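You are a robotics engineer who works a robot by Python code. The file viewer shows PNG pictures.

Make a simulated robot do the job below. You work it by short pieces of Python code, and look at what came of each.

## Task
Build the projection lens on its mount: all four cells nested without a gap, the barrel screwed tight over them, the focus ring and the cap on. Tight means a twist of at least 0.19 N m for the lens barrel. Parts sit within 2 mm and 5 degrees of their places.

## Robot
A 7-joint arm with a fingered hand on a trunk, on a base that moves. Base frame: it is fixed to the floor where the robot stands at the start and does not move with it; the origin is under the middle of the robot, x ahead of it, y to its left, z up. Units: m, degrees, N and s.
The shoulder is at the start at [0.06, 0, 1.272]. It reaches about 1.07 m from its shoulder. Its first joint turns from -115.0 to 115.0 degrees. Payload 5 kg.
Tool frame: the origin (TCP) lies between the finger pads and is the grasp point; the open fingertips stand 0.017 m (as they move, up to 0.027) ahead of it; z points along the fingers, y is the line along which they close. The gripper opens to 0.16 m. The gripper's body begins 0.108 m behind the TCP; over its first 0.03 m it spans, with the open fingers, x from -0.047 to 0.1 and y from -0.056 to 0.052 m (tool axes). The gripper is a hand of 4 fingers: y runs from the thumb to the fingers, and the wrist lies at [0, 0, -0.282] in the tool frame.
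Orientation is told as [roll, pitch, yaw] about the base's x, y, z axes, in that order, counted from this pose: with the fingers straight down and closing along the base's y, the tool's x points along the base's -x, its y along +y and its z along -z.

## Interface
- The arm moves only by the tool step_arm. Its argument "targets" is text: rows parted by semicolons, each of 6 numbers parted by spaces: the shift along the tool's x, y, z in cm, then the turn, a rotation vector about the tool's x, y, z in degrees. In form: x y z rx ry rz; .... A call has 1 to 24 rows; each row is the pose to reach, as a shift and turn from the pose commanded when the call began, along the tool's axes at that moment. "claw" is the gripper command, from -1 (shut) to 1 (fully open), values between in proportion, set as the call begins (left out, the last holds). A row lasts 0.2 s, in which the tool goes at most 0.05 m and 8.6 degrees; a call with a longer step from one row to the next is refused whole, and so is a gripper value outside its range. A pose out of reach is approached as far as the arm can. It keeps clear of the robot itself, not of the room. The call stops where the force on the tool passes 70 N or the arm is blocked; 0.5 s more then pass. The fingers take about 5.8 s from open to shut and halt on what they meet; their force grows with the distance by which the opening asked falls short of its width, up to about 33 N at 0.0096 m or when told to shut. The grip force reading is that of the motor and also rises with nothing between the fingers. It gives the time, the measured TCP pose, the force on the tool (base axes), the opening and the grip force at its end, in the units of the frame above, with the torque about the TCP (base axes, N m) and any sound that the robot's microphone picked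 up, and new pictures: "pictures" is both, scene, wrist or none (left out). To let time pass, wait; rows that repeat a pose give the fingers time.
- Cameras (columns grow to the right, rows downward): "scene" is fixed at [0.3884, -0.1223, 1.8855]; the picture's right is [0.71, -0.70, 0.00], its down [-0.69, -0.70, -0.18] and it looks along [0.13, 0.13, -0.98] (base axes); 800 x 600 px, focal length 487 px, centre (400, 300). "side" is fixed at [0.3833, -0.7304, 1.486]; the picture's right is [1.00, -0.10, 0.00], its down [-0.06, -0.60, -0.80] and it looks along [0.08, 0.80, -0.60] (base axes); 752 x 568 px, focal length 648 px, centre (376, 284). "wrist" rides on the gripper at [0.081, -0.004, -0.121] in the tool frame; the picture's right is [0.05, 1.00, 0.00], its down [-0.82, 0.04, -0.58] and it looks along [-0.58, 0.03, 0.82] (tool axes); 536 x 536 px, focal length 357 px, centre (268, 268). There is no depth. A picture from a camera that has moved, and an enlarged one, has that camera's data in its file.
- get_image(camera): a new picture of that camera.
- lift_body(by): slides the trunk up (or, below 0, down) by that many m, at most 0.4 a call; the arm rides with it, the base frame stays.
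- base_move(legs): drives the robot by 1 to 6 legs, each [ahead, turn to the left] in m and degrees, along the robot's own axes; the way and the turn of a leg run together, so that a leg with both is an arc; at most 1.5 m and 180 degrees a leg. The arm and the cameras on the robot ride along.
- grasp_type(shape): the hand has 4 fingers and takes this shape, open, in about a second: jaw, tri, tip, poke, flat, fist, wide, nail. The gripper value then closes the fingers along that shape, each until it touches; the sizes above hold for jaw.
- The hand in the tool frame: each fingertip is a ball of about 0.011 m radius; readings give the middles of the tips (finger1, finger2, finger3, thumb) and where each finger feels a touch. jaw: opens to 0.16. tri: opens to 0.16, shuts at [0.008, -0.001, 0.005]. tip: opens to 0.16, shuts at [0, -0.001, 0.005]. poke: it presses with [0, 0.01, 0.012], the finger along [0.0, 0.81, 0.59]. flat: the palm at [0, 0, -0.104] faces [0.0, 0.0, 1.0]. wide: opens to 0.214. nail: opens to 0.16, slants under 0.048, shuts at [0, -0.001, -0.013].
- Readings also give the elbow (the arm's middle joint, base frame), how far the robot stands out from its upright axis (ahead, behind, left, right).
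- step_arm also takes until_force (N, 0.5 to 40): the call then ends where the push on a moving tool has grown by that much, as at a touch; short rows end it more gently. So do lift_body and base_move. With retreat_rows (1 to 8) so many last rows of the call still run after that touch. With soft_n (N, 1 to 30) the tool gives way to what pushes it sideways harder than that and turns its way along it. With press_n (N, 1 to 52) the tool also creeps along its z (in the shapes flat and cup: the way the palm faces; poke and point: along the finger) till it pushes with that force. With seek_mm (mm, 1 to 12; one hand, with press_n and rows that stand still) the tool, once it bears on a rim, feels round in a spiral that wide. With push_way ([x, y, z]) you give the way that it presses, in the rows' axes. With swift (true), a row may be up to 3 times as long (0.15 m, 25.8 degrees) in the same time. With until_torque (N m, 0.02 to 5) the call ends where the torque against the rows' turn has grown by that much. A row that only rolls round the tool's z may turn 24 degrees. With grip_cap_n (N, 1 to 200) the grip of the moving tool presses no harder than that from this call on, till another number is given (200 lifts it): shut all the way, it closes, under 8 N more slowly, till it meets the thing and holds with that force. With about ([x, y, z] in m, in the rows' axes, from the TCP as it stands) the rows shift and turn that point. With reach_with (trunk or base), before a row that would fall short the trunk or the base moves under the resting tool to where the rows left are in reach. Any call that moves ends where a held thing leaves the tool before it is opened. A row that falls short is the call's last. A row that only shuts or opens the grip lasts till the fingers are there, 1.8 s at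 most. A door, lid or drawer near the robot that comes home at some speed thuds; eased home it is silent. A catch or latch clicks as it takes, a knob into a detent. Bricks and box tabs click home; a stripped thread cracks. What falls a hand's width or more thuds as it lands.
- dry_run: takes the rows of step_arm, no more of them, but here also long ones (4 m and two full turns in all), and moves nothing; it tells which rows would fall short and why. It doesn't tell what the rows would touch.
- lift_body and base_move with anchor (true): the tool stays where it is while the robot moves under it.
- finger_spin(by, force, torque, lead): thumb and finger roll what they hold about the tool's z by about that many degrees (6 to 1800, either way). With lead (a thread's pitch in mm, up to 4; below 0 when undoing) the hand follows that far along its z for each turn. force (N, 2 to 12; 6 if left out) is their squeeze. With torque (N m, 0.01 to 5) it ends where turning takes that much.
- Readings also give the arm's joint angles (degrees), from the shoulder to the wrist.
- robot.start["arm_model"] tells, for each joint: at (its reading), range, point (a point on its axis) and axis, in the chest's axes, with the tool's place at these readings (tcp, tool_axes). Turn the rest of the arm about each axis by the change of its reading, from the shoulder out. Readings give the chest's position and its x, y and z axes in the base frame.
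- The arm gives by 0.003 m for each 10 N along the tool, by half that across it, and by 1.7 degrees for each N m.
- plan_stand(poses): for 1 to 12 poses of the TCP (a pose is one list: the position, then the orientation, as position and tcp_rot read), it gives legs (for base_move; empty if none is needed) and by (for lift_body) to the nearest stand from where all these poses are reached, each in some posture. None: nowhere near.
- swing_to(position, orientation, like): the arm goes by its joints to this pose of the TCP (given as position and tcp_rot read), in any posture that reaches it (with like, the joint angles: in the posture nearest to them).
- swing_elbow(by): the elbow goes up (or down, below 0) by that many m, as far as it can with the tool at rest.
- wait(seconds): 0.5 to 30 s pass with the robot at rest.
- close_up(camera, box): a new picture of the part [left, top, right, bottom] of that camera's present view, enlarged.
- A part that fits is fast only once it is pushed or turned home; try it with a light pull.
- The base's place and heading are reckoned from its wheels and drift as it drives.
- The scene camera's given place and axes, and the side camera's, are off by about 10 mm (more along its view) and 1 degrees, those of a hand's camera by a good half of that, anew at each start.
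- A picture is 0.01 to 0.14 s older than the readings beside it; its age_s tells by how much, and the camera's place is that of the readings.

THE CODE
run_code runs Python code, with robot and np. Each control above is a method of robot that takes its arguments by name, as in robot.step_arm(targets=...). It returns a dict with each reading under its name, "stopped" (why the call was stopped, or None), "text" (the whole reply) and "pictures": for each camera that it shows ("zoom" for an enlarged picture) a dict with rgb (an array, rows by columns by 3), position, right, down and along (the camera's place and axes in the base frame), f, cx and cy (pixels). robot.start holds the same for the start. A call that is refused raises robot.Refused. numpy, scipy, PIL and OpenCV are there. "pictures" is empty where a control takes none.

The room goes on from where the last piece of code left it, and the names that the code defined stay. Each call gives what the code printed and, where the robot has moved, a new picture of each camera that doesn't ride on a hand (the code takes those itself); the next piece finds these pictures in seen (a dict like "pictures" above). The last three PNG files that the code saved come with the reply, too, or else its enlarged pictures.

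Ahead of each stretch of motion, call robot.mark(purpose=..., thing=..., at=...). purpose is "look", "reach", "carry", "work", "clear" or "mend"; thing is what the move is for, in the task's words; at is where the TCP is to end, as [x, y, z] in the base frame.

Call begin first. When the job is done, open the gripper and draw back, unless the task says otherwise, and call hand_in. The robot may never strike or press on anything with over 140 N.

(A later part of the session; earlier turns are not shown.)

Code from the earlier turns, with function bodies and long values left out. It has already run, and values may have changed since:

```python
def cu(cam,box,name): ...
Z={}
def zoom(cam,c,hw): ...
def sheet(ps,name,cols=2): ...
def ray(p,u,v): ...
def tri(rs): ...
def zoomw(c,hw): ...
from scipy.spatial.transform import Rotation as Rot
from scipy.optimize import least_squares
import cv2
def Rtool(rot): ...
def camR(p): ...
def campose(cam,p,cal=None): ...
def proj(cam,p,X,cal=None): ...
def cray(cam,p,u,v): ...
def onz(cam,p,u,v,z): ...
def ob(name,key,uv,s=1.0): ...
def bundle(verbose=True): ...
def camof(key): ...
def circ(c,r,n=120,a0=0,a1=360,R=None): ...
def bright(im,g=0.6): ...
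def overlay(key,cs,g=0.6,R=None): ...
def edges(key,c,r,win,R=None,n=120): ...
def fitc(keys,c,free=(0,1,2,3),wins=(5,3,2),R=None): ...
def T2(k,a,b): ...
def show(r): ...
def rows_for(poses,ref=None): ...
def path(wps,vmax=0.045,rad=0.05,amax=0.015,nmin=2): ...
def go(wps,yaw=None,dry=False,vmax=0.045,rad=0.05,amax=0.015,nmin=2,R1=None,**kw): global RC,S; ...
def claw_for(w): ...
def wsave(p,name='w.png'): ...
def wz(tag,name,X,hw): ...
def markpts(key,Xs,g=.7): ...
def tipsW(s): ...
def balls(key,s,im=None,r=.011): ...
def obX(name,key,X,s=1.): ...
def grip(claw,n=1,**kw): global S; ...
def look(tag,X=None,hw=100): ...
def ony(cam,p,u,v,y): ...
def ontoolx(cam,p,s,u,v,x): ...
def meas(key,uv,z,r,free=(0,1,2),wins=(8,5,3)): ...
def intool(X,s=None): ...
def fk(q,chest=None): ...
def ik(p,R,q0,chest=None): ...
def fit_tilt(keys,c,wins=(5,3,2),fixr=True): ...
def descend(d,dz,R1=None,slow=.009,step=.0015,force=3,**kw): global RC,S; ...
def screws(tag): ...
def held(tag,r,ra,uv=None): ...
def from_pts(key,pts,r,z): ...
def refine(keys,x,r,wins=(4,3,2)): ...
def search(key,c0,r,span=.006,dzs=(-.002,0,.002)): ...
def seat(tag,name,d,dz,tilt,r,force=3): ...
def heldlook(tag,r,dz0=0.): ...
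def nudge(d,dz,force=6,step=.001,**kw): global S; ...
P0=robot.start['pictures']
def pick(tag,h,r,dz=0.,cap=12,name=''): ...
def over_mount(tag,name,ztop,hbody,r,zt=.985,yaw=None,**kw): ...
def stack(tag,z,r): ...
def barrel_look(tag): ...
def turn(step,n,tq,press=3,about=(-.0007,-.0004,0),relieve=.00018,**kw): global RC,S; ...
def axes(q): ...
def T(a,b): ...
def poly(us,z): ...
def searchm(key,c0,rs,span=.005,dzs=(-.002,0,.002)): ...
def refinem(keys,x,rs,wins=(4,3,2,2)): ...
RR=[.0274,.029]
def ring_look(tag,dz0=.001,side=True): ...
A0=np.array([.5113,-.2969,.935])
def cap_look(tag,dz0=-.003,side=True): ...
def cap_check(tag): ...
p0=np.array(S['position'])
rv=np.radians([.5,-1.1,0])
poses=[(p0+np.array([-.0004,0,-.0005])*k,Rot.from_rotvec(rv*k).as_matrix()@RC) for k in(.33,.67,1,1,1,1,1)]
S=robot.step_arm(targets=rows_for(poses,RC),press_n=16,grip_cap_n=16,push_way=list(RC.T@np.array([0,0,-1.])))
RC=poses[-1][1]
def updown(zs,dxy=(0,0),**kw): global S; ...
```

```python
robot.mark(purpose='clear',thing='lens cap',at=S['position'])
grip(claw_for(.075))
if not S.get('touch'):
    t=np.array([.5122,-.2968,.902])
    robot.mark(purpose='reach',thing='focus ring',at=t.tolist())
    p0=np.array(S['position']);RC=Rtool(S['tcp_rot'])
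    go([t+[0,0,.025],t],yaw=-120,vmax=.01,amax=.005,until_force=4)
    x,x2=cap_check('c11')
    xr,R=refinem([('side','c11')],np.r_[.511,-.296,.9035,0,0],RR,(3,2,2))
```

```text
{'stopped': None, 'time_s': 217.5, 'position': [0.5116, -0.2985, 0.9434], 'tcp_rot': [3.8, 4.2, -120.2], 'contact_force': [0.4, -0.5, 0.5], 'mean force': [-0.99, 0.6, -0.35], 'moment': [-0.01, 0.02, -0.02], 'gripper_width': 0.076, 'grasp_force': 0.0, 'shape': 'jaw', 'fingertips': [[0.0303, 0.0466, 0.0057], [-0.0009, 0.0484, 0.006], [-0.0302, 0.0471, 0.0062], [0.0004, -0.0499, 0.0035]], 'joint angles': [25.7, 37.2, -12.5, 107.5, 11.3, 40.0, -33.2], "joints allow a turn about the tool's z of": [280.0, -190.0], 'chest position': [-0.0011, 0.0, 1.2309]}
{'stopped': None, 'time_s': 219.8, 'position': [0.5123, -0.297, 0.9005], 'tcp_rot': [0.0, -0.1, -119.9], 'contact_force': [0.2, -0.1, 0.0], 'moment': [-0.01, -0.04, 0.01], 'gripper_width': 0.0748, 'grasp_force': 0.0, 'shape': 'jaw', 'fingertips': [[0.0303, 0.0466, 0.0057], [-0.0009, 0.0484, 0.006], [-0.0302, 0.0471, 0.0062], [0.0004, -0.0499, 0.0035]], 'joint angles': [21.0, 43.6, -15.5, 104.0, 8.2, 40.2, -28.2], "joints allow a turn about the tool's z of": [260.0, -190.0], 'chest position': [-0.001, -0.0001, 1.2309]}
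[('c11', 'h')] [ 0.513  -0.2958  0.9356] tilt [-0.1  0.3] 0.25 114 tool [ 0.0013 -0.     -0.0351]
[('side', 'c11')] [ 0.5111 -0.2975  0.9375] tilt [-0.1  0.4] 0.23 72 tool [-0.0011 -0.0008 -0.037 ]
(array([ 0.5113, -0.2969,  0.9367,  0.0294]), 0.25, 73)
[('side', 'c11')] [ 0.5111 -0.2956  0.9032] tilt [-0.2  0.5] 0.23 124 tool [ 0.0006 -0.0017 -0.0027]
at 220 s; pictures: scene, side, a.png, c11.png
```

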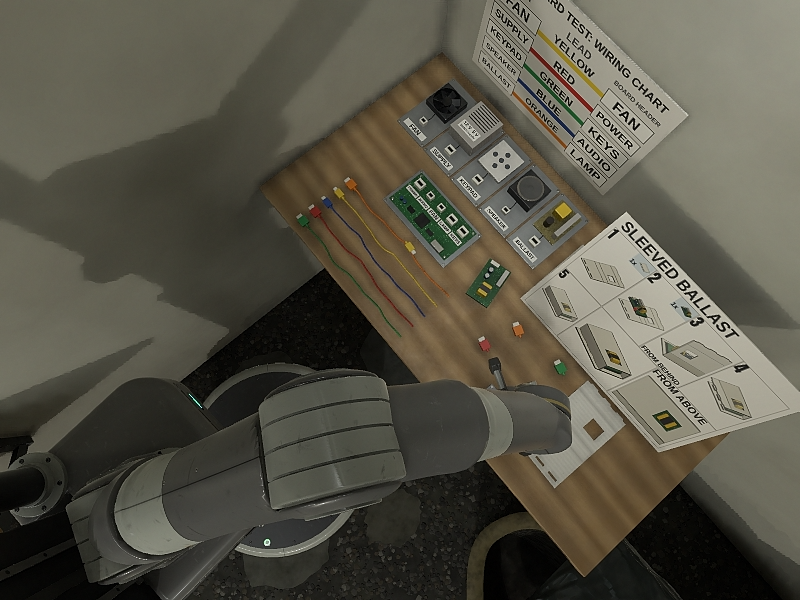

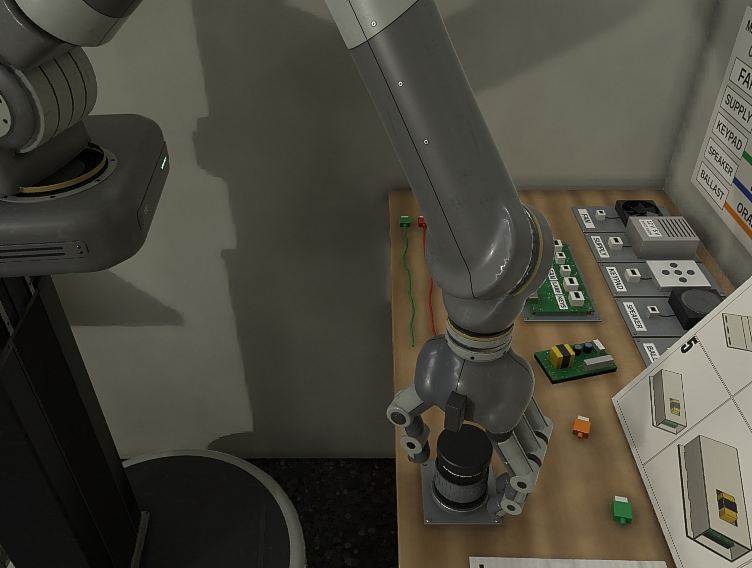

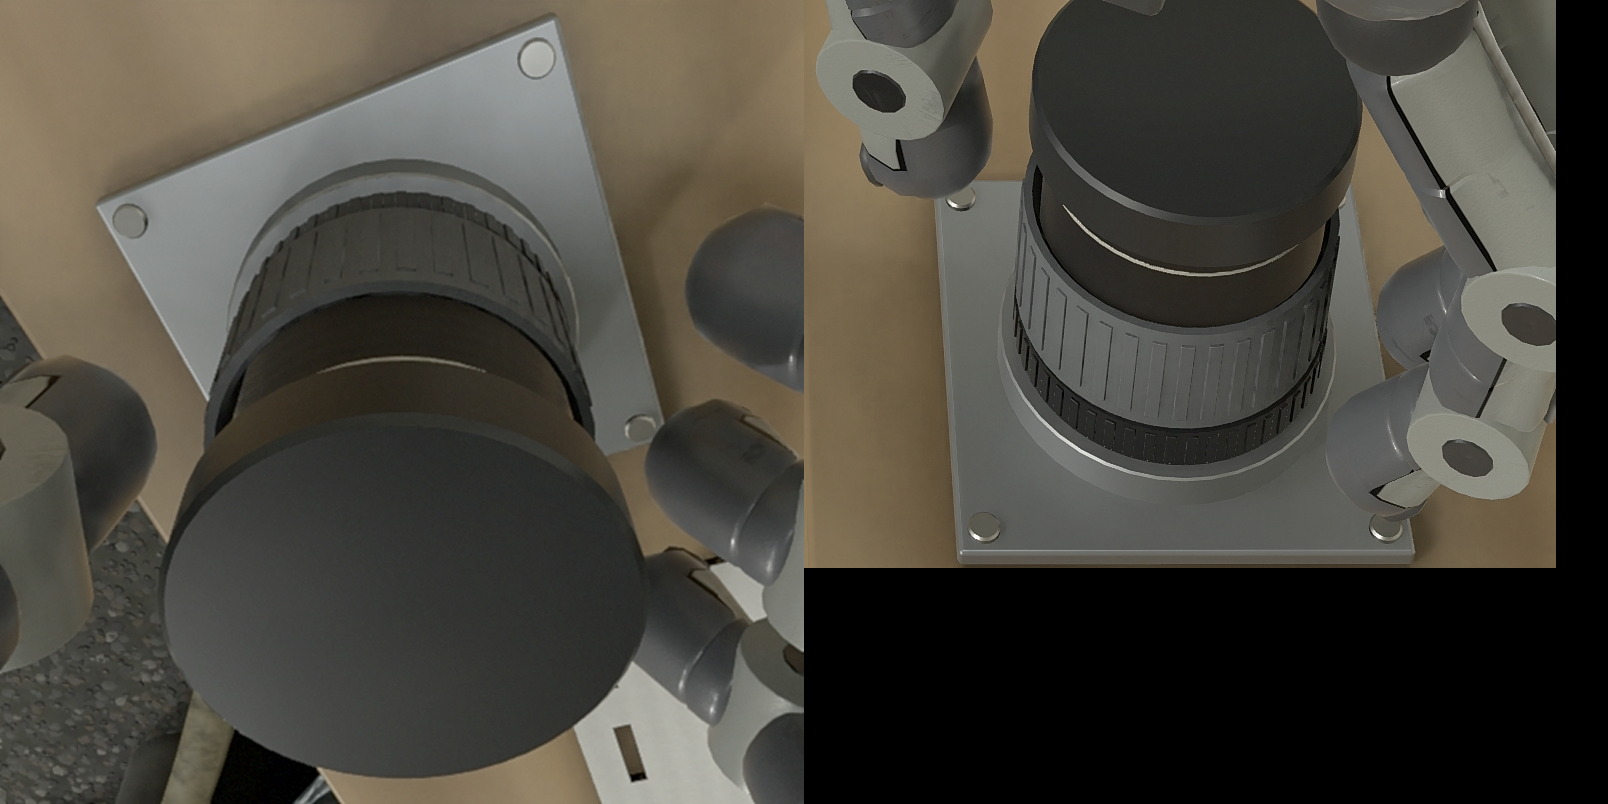

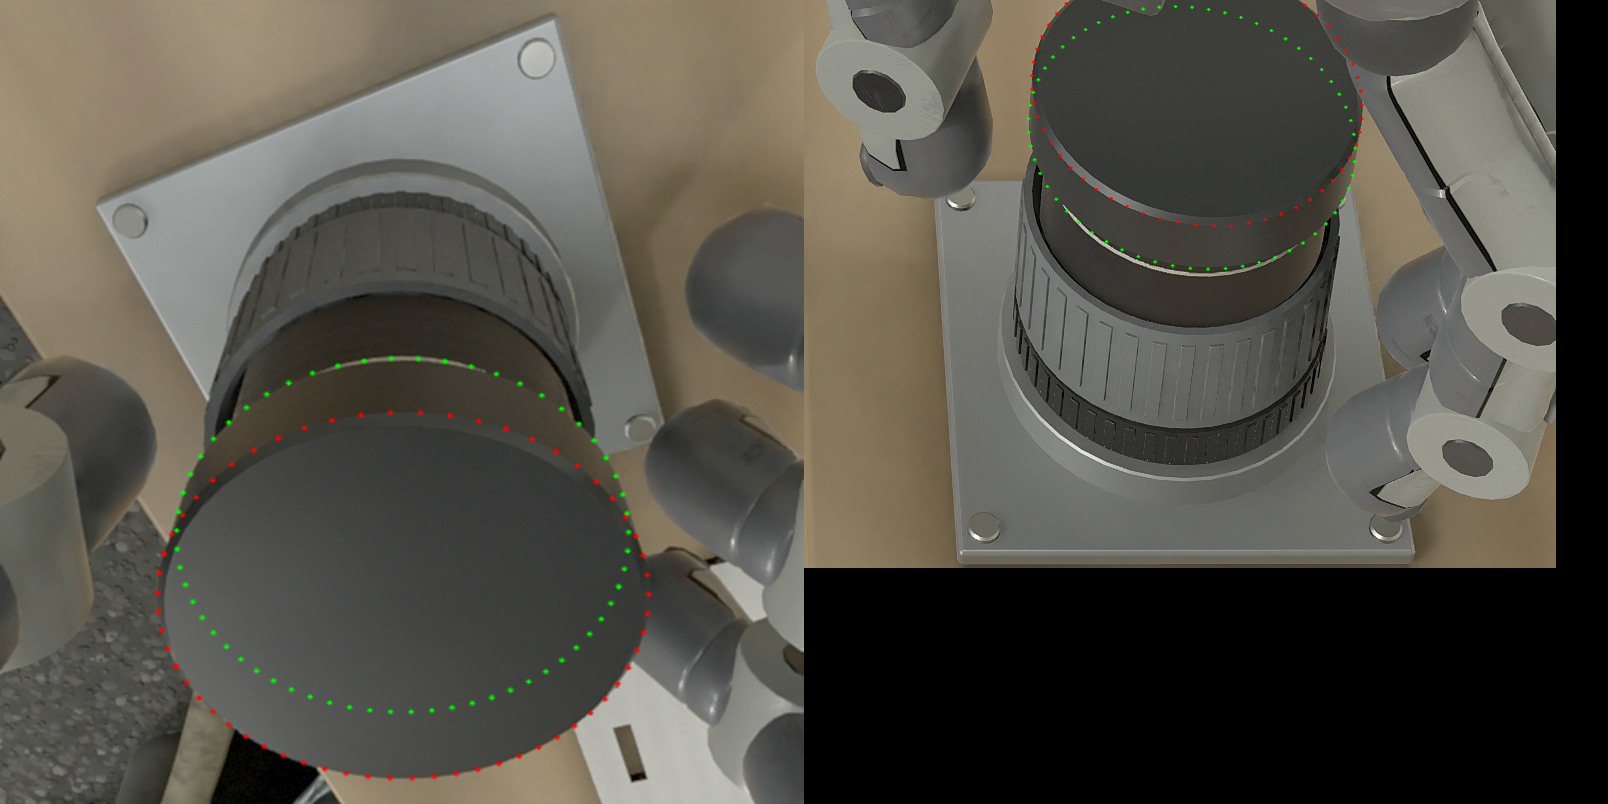

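```python
robot.mark(purpose='work',thing='focus ring',at=[.5123,-.297,.8995])
grip(-1,grip_cap_n=24)
if S.get('touch') and all(S['touch']) and all(t[2]>-.003 for t in S['touch']):
    S=robot.step_arm(targets='; '.join(['0 0 0 0 0 0']*6),press_n=25);show(S);print(S['text'][-150:])
x,x2=cap_check('c12')
xr,R=refinem([('side','c12')],np.r_[.511,-.296,.9032,0,0],RR,(4,3,2,2))
```

```text
{'stopped': None, 'time_s': 222.5, 'position': [0.5123, -0.2967, 0.9006], 'tcp_rot': [0.1, -0.1, -119.9], 'contact_force': [-0.1, 0.5, 0.3], 'mean force': [0.13, 0.11, 0.08], 'moment': [0.05, -0.03, 0.0], 'gripper_width': 0.0424, 'grasp_force': 24.0, 'shape': 'jaw', 'fingertips': [[0.0302, 0.0226, 0.0056], [0.0003, 0.0366, 0.0056], [-0.0299, 0.0216, 0.0054], [-0.0007, -0.0387, 0.0042]], 'touch': [[0.0254, 0.0169, 0.0058], [-0.0001, 0.0288, 0.0061], [-0.0237, 0.0163, 0.0056], [0.0, -0.0297, 0.0035]], 'joint angles': [21.0, 43.6, -15.5, 104.1, 8.2, 40.2, -28.2], "joints allow a turn about the tool's z of": [260.0, -190.0], 'chest position': [-0.0011, 0.0, 1.2309]}
{'stopped': None, 'time_s': 224.0, 'position': [0.5127, -0.2971, 0.8998], 'tcp_rot': [0.3, -0.1, -120.0], 'contact_force': [-2.7, 2.2, 24.1], 'mean force': [-2.02, 1.72, 19.07], 'moment': [0.07, 0.1, -0.01], 'gripper_width': 0.0431, 'grasp_force': 24.3, 'shape': 'jaw', 'fingertips': [[0.0301, 0.022, 0.0046], [0.0007, 0.0354, 0.0057], [-0.0301, 0.0196, 0.0062], [-0.0007, -0.0387, 0.0042]], 'touch': [[0.0251, 0.0158, 0.0047], [0.0002, 0.0277, 0.0058], [-0.0231, 0.0158, 0.0054], [-0.0003, -0.0301, 0.0038]], 'joint angles': [21.2, 44.1, -15.3, 103.8, 8.4, 39.9, -28.2], "joints allow a turn about the tool's z of": [260.0, -190.0], 'chest position': [-0.0021, 0.0008, 1.2301]}
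t: [0.597, 0.302, 0.345, 0.37]
chest position: [-0.0021, 0.0008, 1.2301]
chest axes: [[1.0, 0.0, 0.0013], [0.0, 1.0, -0.0008], [-0.0013, 0.0008, 1.0]]
[('c12', 'h')] [ 0.5131 -0.2962  0.9355] tilt [0.  0.3] 0.25 116 tool [ 0.001   0.     -0.0357]
[('side', 'c12')] [ 0.5112 -0.2973  0.9372] tilt [0.  0.4] 0.02 63 tool [-0.001  -0.001  -0.0374]
(array([ 0.5113, -0.2969,  0.9367,  0.0294]), 0.12, 64)
[('side', 'c12')] [ 0.5117 -0.2955  0.9026] tilt [-0.4  0.2] 0.23 127 tool [ 0.0009 -0.0017 -0.0028]
at 224 s; pictures: scene, side, a.png, c12.png
```

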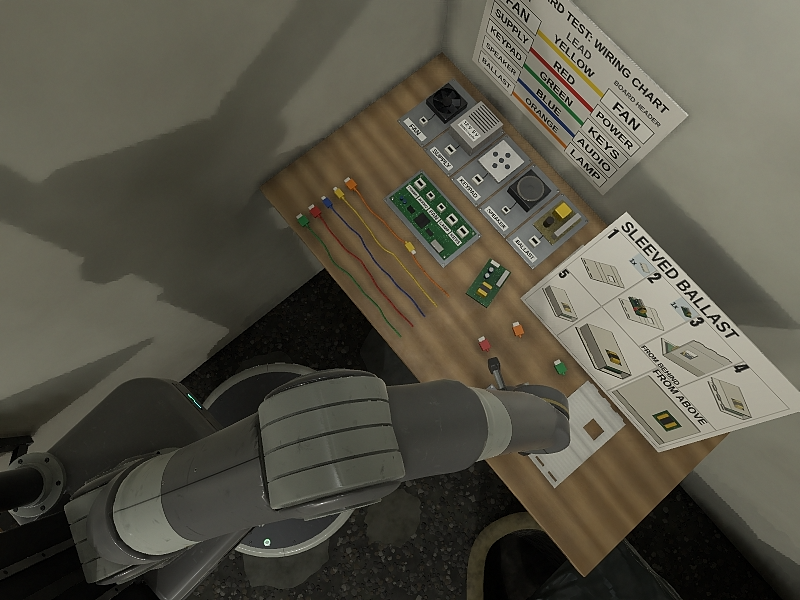

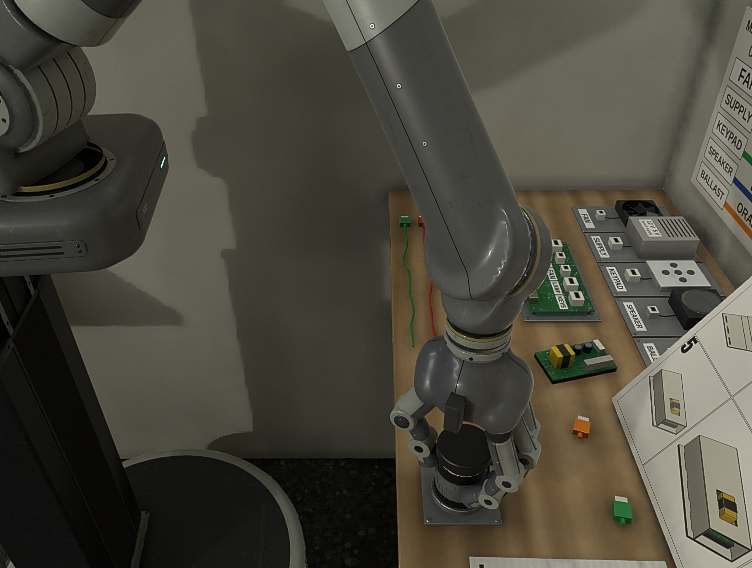

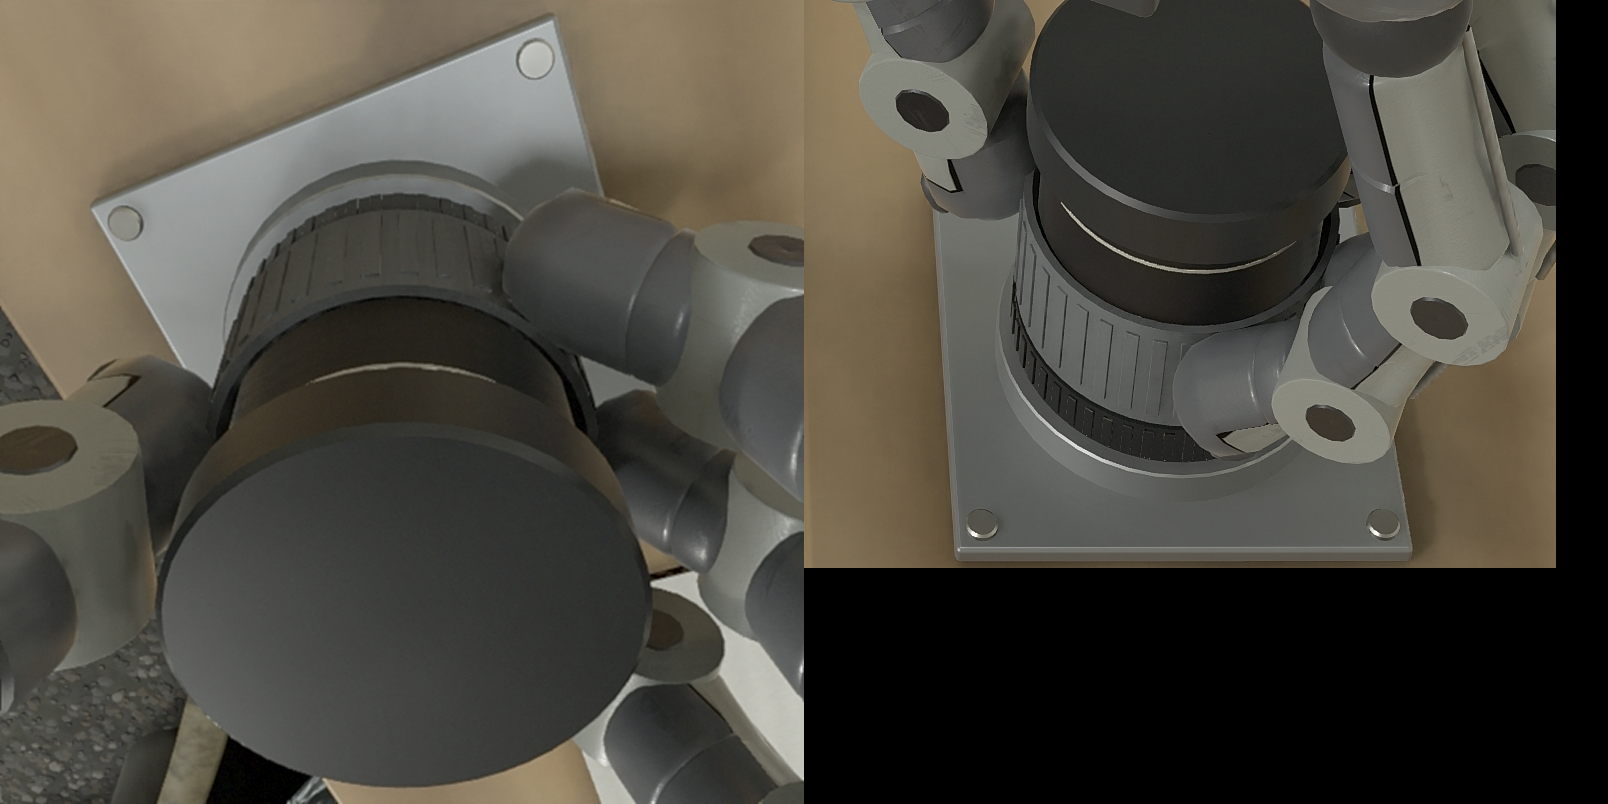

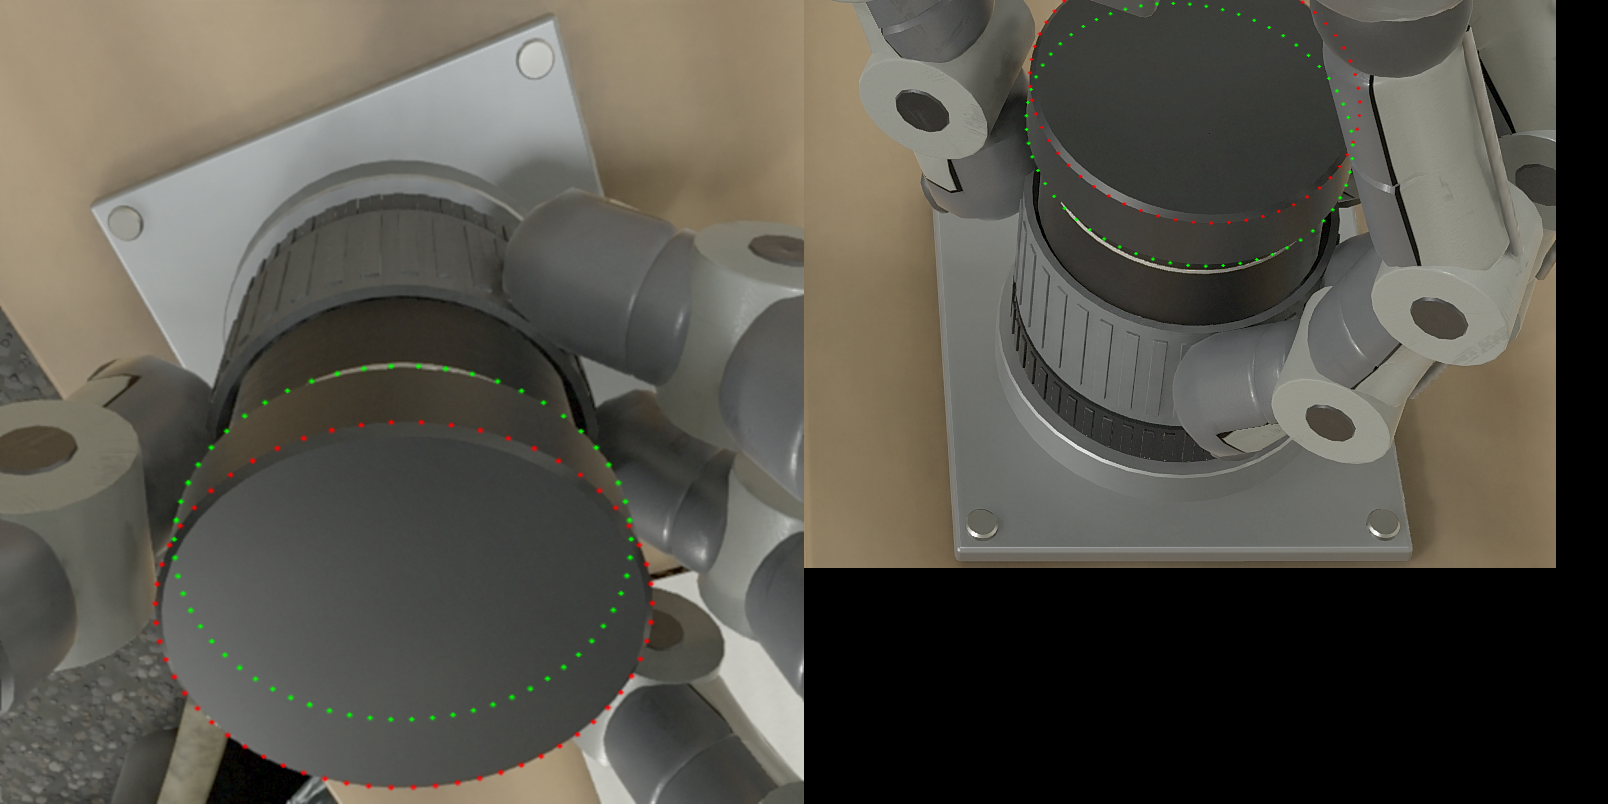

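```python
robot.mark(purpose='clear',thing='focus ring',at=[0.43,-0.32,1.08])
updown([.004,.008,.0105])
grip(claw_for(.082))
```

```text
{'stopped': None, 'time_s': 225.0, 'position': [0.5135, -0.2978, 0.9011], 'tcp_rot': [0.2, -0.2, -119.9], 'contact_force': [-0.6, 0.5, 3.0], 'moment': [0.02, -0.04, 0.01], 'gripper_width': 0.0431, 'grasp_force': 24.3, 'shape': 'jaw', 'fingertips': [[0.03, 0.022, 0.0061], [0.0007, 0.0354, 0.0057], [-0.0298, 0.0203, 0.0053], [-0.0007, -0.0387, 0.0042]], 'touch': [[0.0251, 0.0159, 0.0059], [0.0003, 0.0274, 0.0061], [-0.0238, 0.0164, 0.0055], [-0.0003, -0.0305, 0.0038]], 'joint angles': [21.1, 43.7, -15.3, 104.0, 8.3, 40.0, -28.2], "joints allow a turn about the tool's z of": [260.0, -190.0], 'chest position': [-0.001, -0.0008, 1.23]}
{'stopped': None, 'time_s': 226.5, 'position': [0.5128, -0.2982, 0.8986], 'tcp_rot': [0.1, -0.2, -119.9], 'contact_force': [-0.2, -0.4, -0.5], 'mean force': [0.16, -0.07, 1.13], 'moment': [-0.04, 0.01, -0.01], 'gripper_width': 0.0823, 'grasp_force': 0.0, 'shape': 'jaw', 'fingertips': [[0.0297, 0.0512, 0.0063], [-0.0005, 0.0514, 0.0058], [-0.0306, 0.0503, 0.0058], [-0.0001, -0.0543, 0.0038]], 'joint angles': [21.1, 43.8, -15.3, 104.0, 8.3, 40.0, -28.1], "joints allow a turn about the tool's z of": [260.0, -190.0], 'chest position': [-0.0008, -0.001, 1.2301]}
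at 227 s; pictures: scene, side
```

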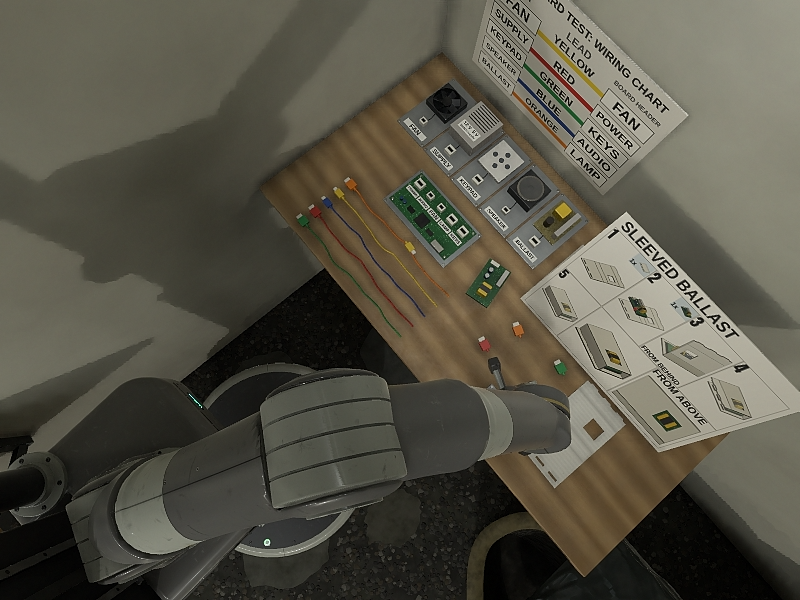

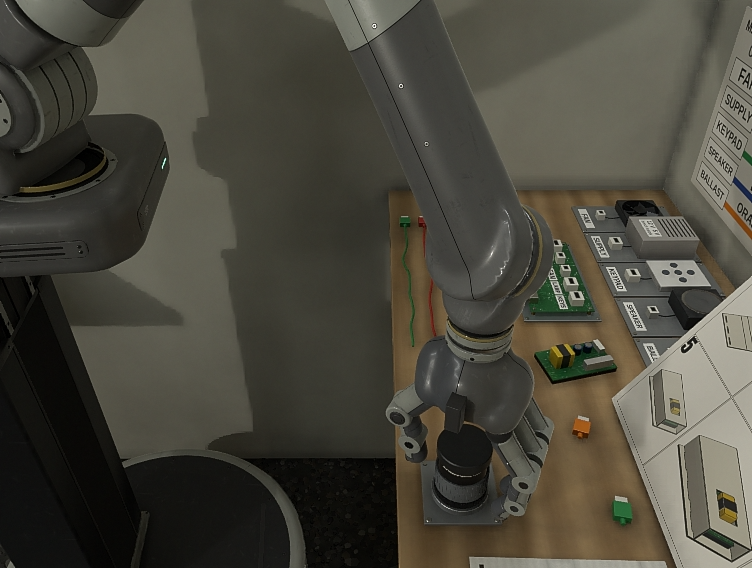

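```python
p=S['position']
wps=[[p[0],p[1],1.02],[0.40,-0.30,1.09]]
go(wps,dry=True,rad=0.04)
go(wps,rad=0.04,claw=claw_for(.11),pictures='both');
```

```text
9 every row is in reach
fingertips at the last pose, as now bent (base frame): [[0.458, -0.298, 1.085], [0.444, -0.324, 1.085], [0.429, -0.35, 1.085], [0.352, -0.272, 1.087]]
{'stopped': None, 'time_s': 228.7, 'position': [0.3984, -0.2969, 1.0896], 'tcp_rot': [0.2, -0.1, -119.9], 'contact_force': [0.0, 0.7, 0.3], 'moment': [-0.01, 0.02, 0.01], 'gripper_width': 0.1092, 'grasp_force': 0.1, 'shape': 'jaw', 'fingertips': [[0.0303, 0.0654, 0.0063], [0.0001, 0.0651, 0.0067], [-0.0295, 0.0649, 0.0058], [-0.0002, -0.0682, 0.0038]], 'joint angles': [19.8, 14.1, -23.9, 117.9, -7.8, 57.3, -33.3], "joints allow a turn about the tool's z of": [320.0, -150.0], 'chest position': [-0.0008, -0.0009, 1.2301]}
at 229 s; pictures: scene, side
```

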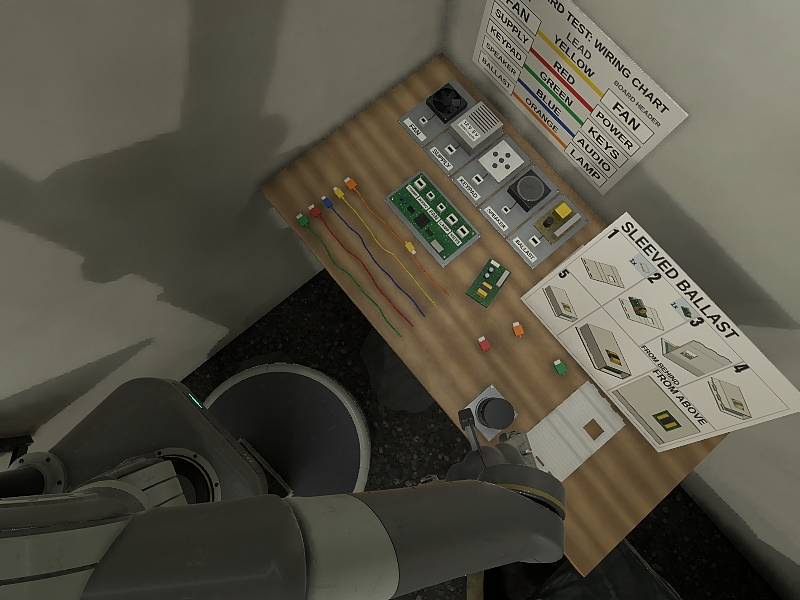

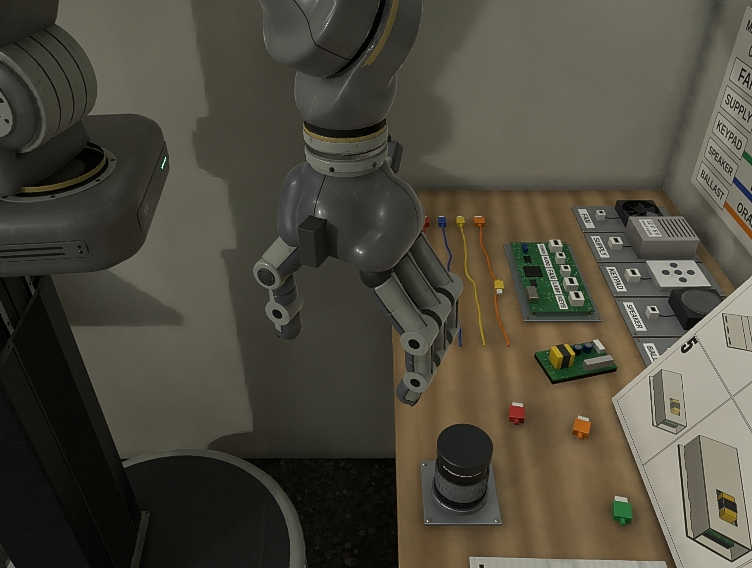

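```python
from PIL import Image
a=robot.close_up(camera='side',box=[395,415,535,535])['pictures']['zoom']
b=robot.close_up(camera='scene',box=[430,360,564,466])['pictures']['zoom']
def gm(x,g=0.55): return (255*(x/255.)**g).astype(np.uint8)
Image.fromarray(gm(a['rgb'])).save('fa.png');Image.fromarray(gm(b['rgb'])).save('fb.png')
s0=robot.start['pictures']
Image.fromarray(np.hstack([s0['scene']['rgb'],seen['scene']['rgb']])).save('fc.png')
```

```text
at 229 s; pictures: fa.png, fb.png, fc.png
```

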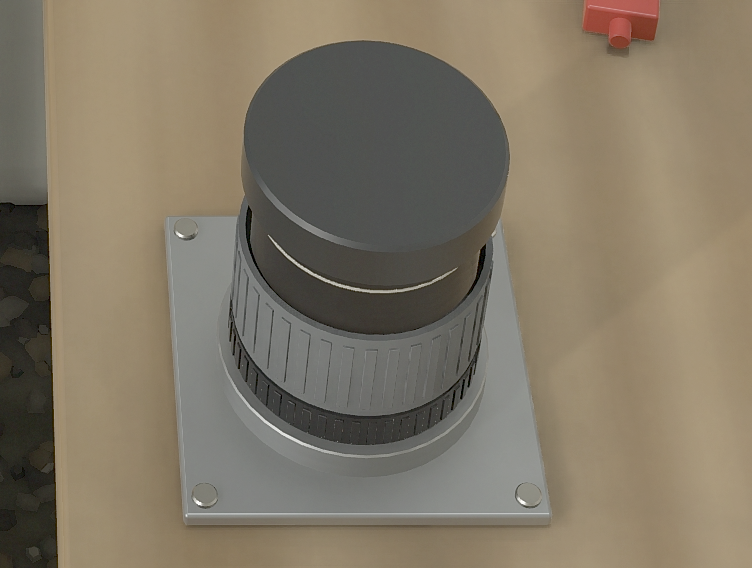

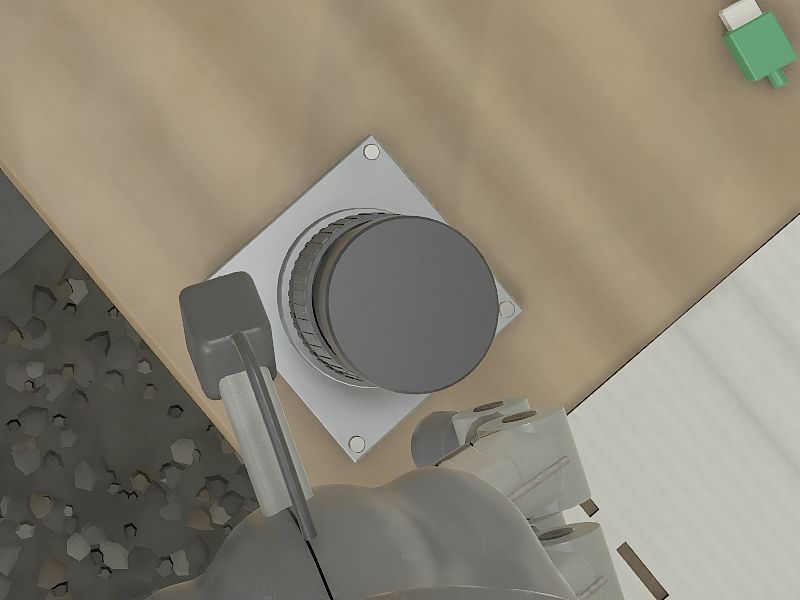

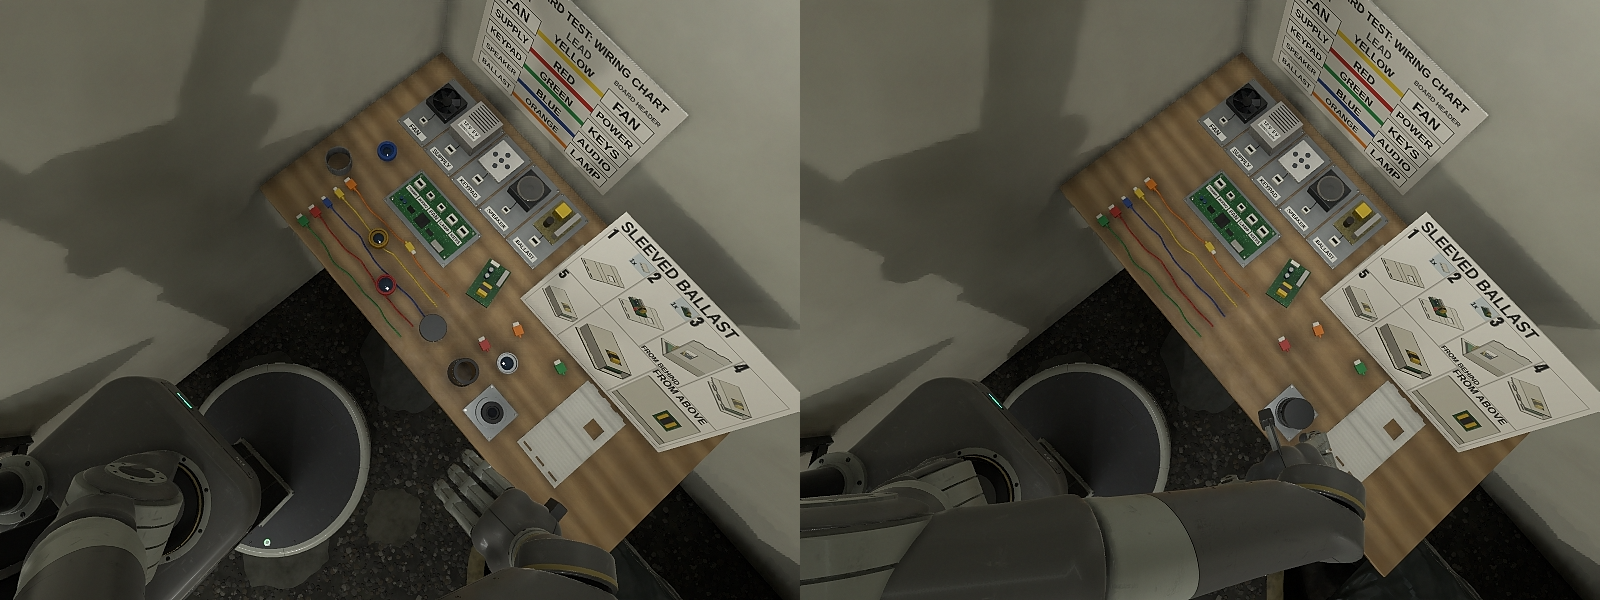

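```python
x=stack('fin',0.9368,0.0294)
print('cap',x[:3],np.degrees(x[3:5]), 'off mm',1000*(x[:2]-np.array(A0[:2])))
xr,Rr=refinem([('side','fin')],np.r_[A0[0],A0[1],.903,0,0],[.0274,.029])
print('ring off mm',1000*(xr[:2]-np.array(A0[:2])))
im=overlay(('side','fin'),[[A0[0],A0[1],.903,.029],[A0[0],A0[1],.9368,.0294]])
Image.fromarray(np.asarray(im).astype(np.uint8)).save('fd.png')
```

```text
[('side', 'fin'), ('scene', 'fin')] [ 0.5113 -0.2969  0.9368] tilt [0.1 0.2] 0.01 235 tool [0.0566 0.0974 0.153 ]
cap [ 0.5113 -0.2969  0.9368] [0.1455 0.2134] off mm [ 0.0317 -0.0098]
[('side', 'fin')] [ 0.5111 -0.2973  0.9055] tilt [5.5 1.7] 0.42 82 tool [0.0562 0.0972 0.1844]
ring off mm [-0.2054 -0.3882]
at 229 s; pictures: b.png, fd.png
```

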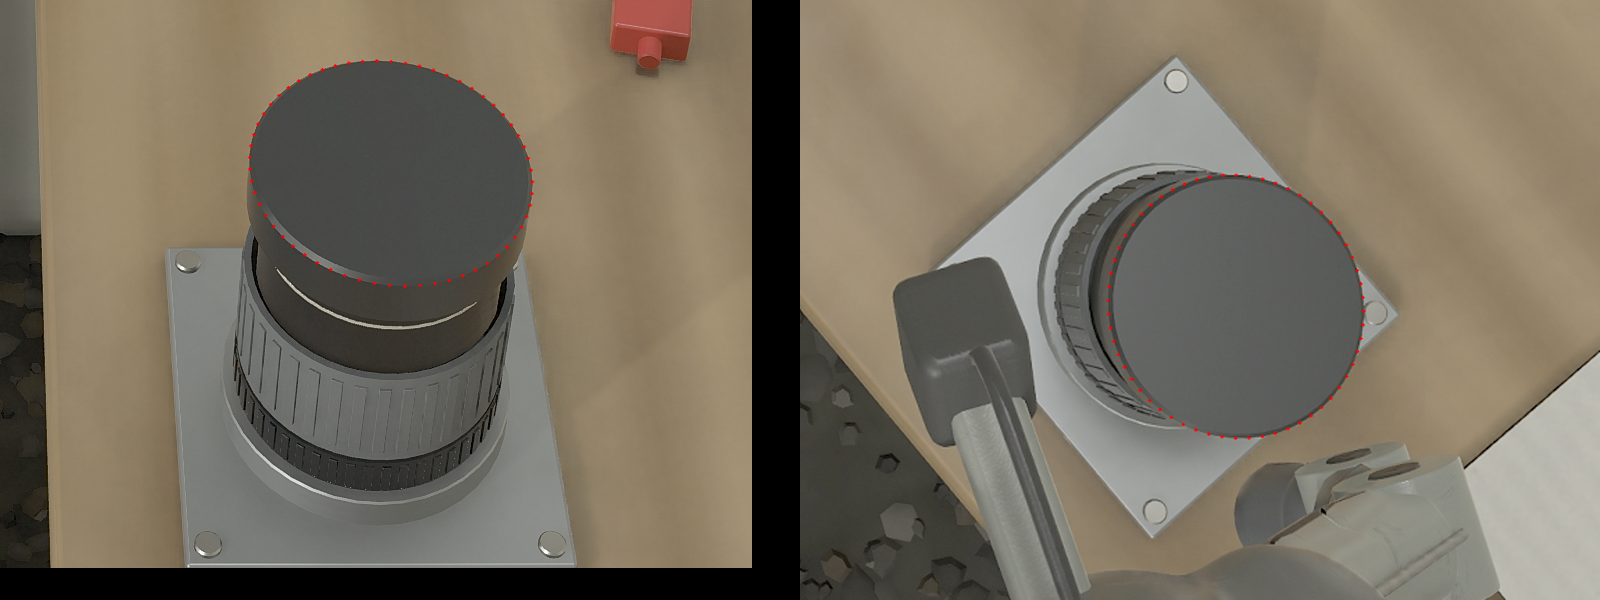

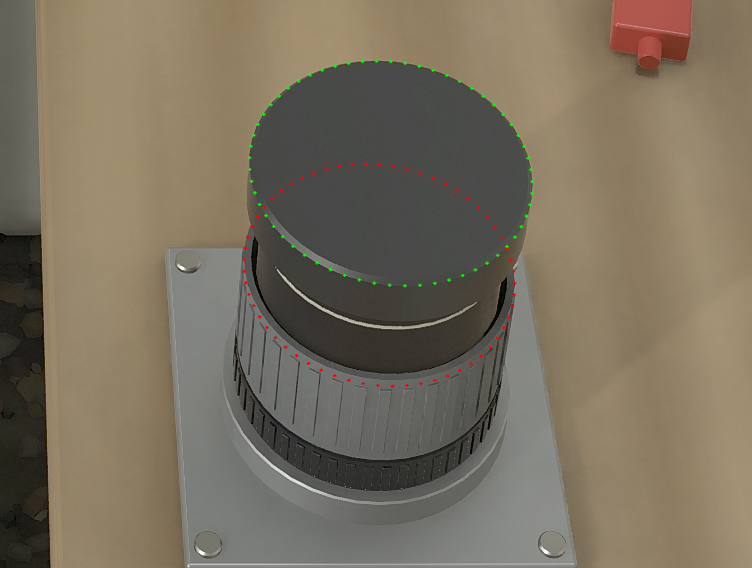

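```python
X=np.array([A0[0],A0[1]-.01,.893])
Z['side','rg']=zoom('side',proj('side',P0['side'],X),30)
Z['scene','rg']=zoom('scene',proj('scene',P0['scene'],np.array([A0[0],A0[1],.9])),22)
ms=[[A0[0],A0[1],.903,.029],[A0[0],A0[1],.903,.0274]]
sheet([bright(Z['side','rg']['rgb']),bright(Z['scene','rg']['rgb']),overlay(('side','rg'),ms),overlay(('scene','rg'),ms)],'fe.png')
```

```text
at 229 s; pictures: fe.png
```

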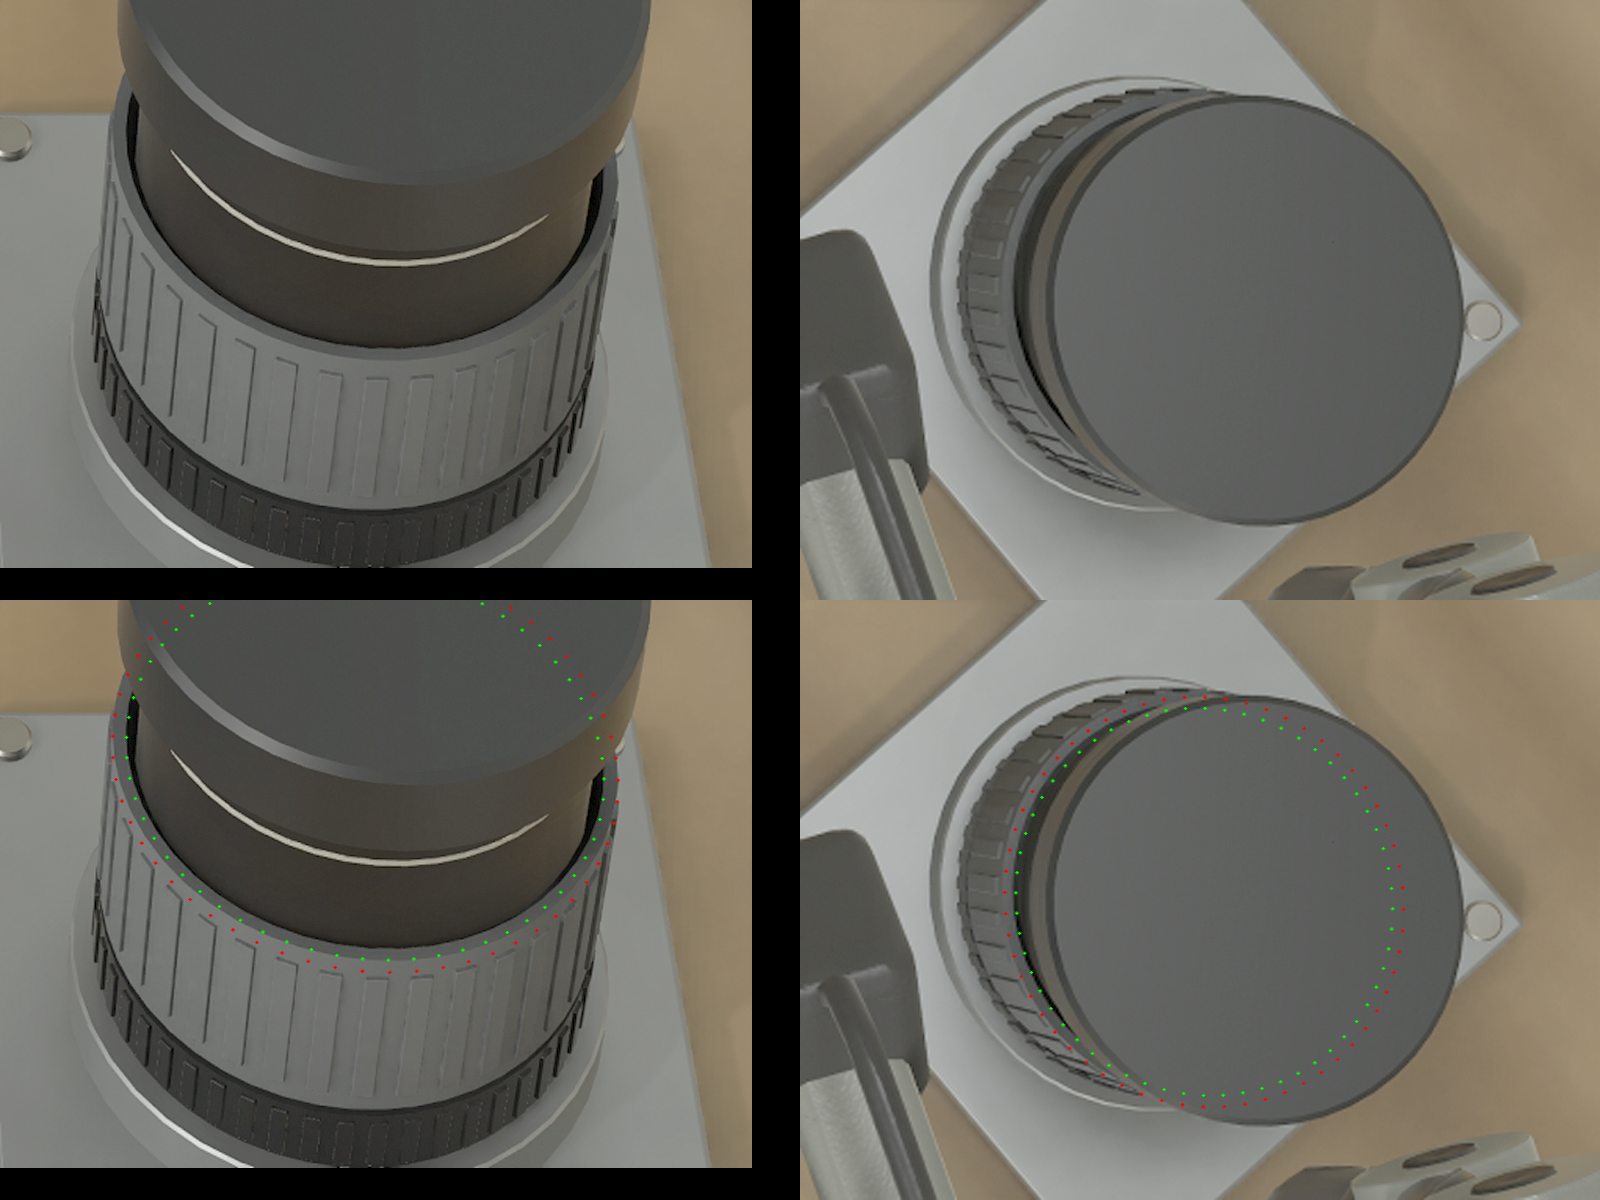

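```python
from matplotlib.path import Path as MP
```

```text
Traceback (most recent call last):
  File "code90", line 1, in <module>
    from matplotlib.path import Path as MP
ModuleNotFoundError: No module named 'matplotlib'
at 229 s; pictures: none, as the robot has not moved
```

```python
def vis(key,U):
    cam=camof(key);p=Z[key]
    H=np.vstack([proj(cam,p,circ([A0[0],A0[1],z],.0294,120)) for z in (.925,.937)]).astype(np.float32)
    hull=cv2.convexHull(H)
    h,w=p['rgb'].shape[:2]
    return np.array([cv2.pointPolygonTest(hull,(float(u[0]),float(u[1])),True)<-7 and 5<u[0]<w-5 and 5<u[1]<h-5 for u in U])
def ringfit(keys,x0,free,wins=(5,4,3,2,2)):
    x=np.array(x0,float);free=list(free)
    Rf=lambda x:Rot.from_rotvec([x[3],x[4],0]).as_matrix()
    kr=[(k,i) for k in keys for i in (5,6)]
    for win in wins:
        E=[]
        for k,i in kr:
            e=edges(k,x[:3],x[i],win,Rf(x));E.append((e[0],e[1],e[2]&vis(k,e[0])))
        def res(v):
            y=x.copy();y[free]=v
            return np.concatenate([(((proj(camof(k),Z[k],circ(y[:3],y[i],R=Rf(y)))-e[0])*e[1]).sum(1))[e[2]] for (k,i),e in zip(kr,E)])
        s=least_squares(res,x[free],loss='cauchy',f_scale=.7,x_scale=np.array([.001]*3+[.03]*2+[.001]*2)[free]);x[free]=s.x
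    print('off mm',(1000*(x[:2]-np.array(A0[:2]))).round(2),'z',round(x[2],5),'tilt',np.degrees(x[3:5]).round(2),'r',x[5:].round(5),'med',np.median(abs(s.fun)).round(2),[int(e[2].sum()) for e in E])
    return x
ks=[('side','rg'),('scene','rg')]
x0=[A0[0],A0[1]+.0016,.903,0,0,.0274,.029]
x1=ringfit(ks,x0,[0,1]);x2=ringfit(ks,x1,[0,1,2]);x3=ringfit(ks,x2,[0,1,2,3,4]);x4=ringfit(ks,x2,[0,1,2,5,6]);x5=ringfit(ks,x4,range(7))
ms=[list(x4[:3])+[x4[6]],list(x4[:3])+[x4[5]]]
sheet([overlay(ks[0],ms),overlay(ks[1],ms)],'fe.png')
```

```text
off mm [0.33 1.48] z 0.903 tilt [0. 0.] r [0.0274 0.029 ] med 0.25 [61, 63, 2, 24]
off mm [0.17 0.92] z 0.90382 tilt [0. 0.] r [0.0274 0.029 ] med 0.25 [61, 61, 33, 43]
off mm [0.15 0.95] z 0.90387 tilt [0.24 0.11] r [0.0274 0.029 ] med 0.25 [61, 62, 33, 43]
off mm [0.17 0.94] z 0.90376 tilt [0. 0.] r [0.0274 0.029 ] med 0.25 [61, 64, 33, 43]
off mm [0.14 0.95] z 0.90378 tilt [0.16 0.17] r [0.0274 0.029 ] med 0.24 [61, 62, 33, 43]
at 229 s; pictures: fe.png
```

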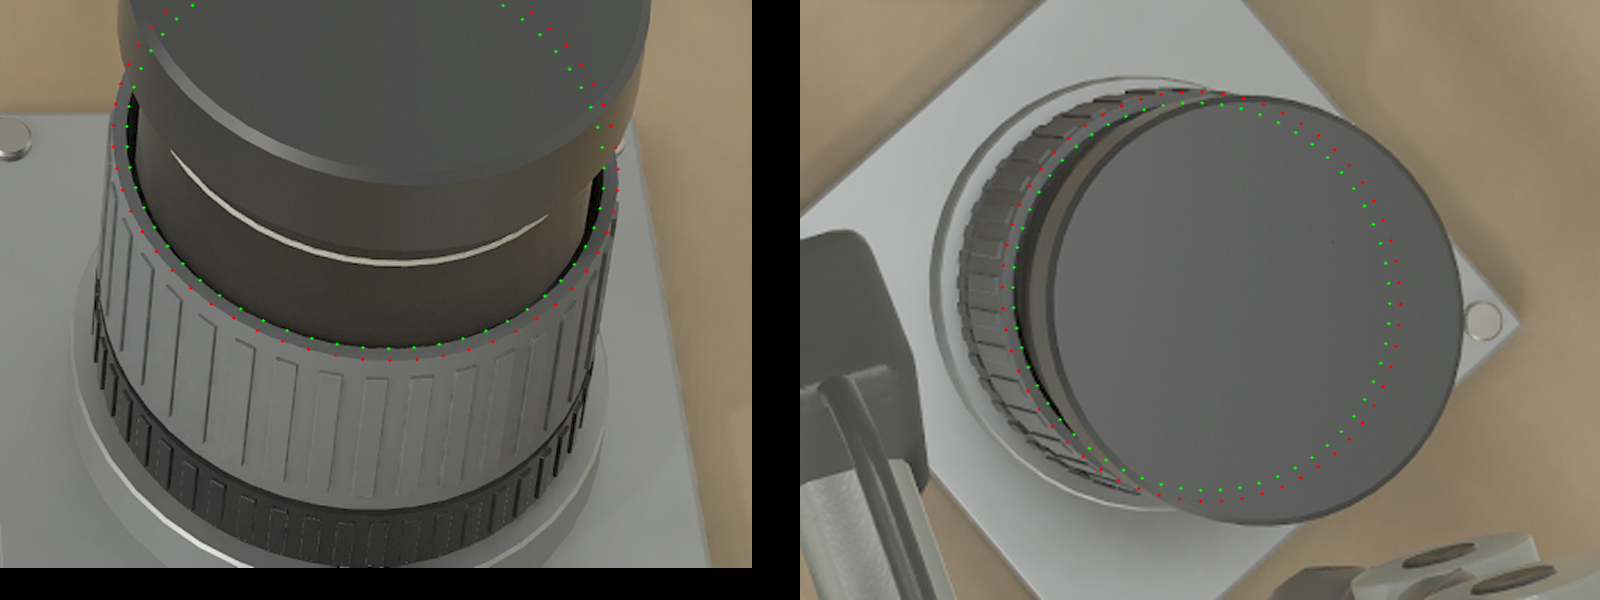

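Request:
hand_in()

```text
Handed in.
```

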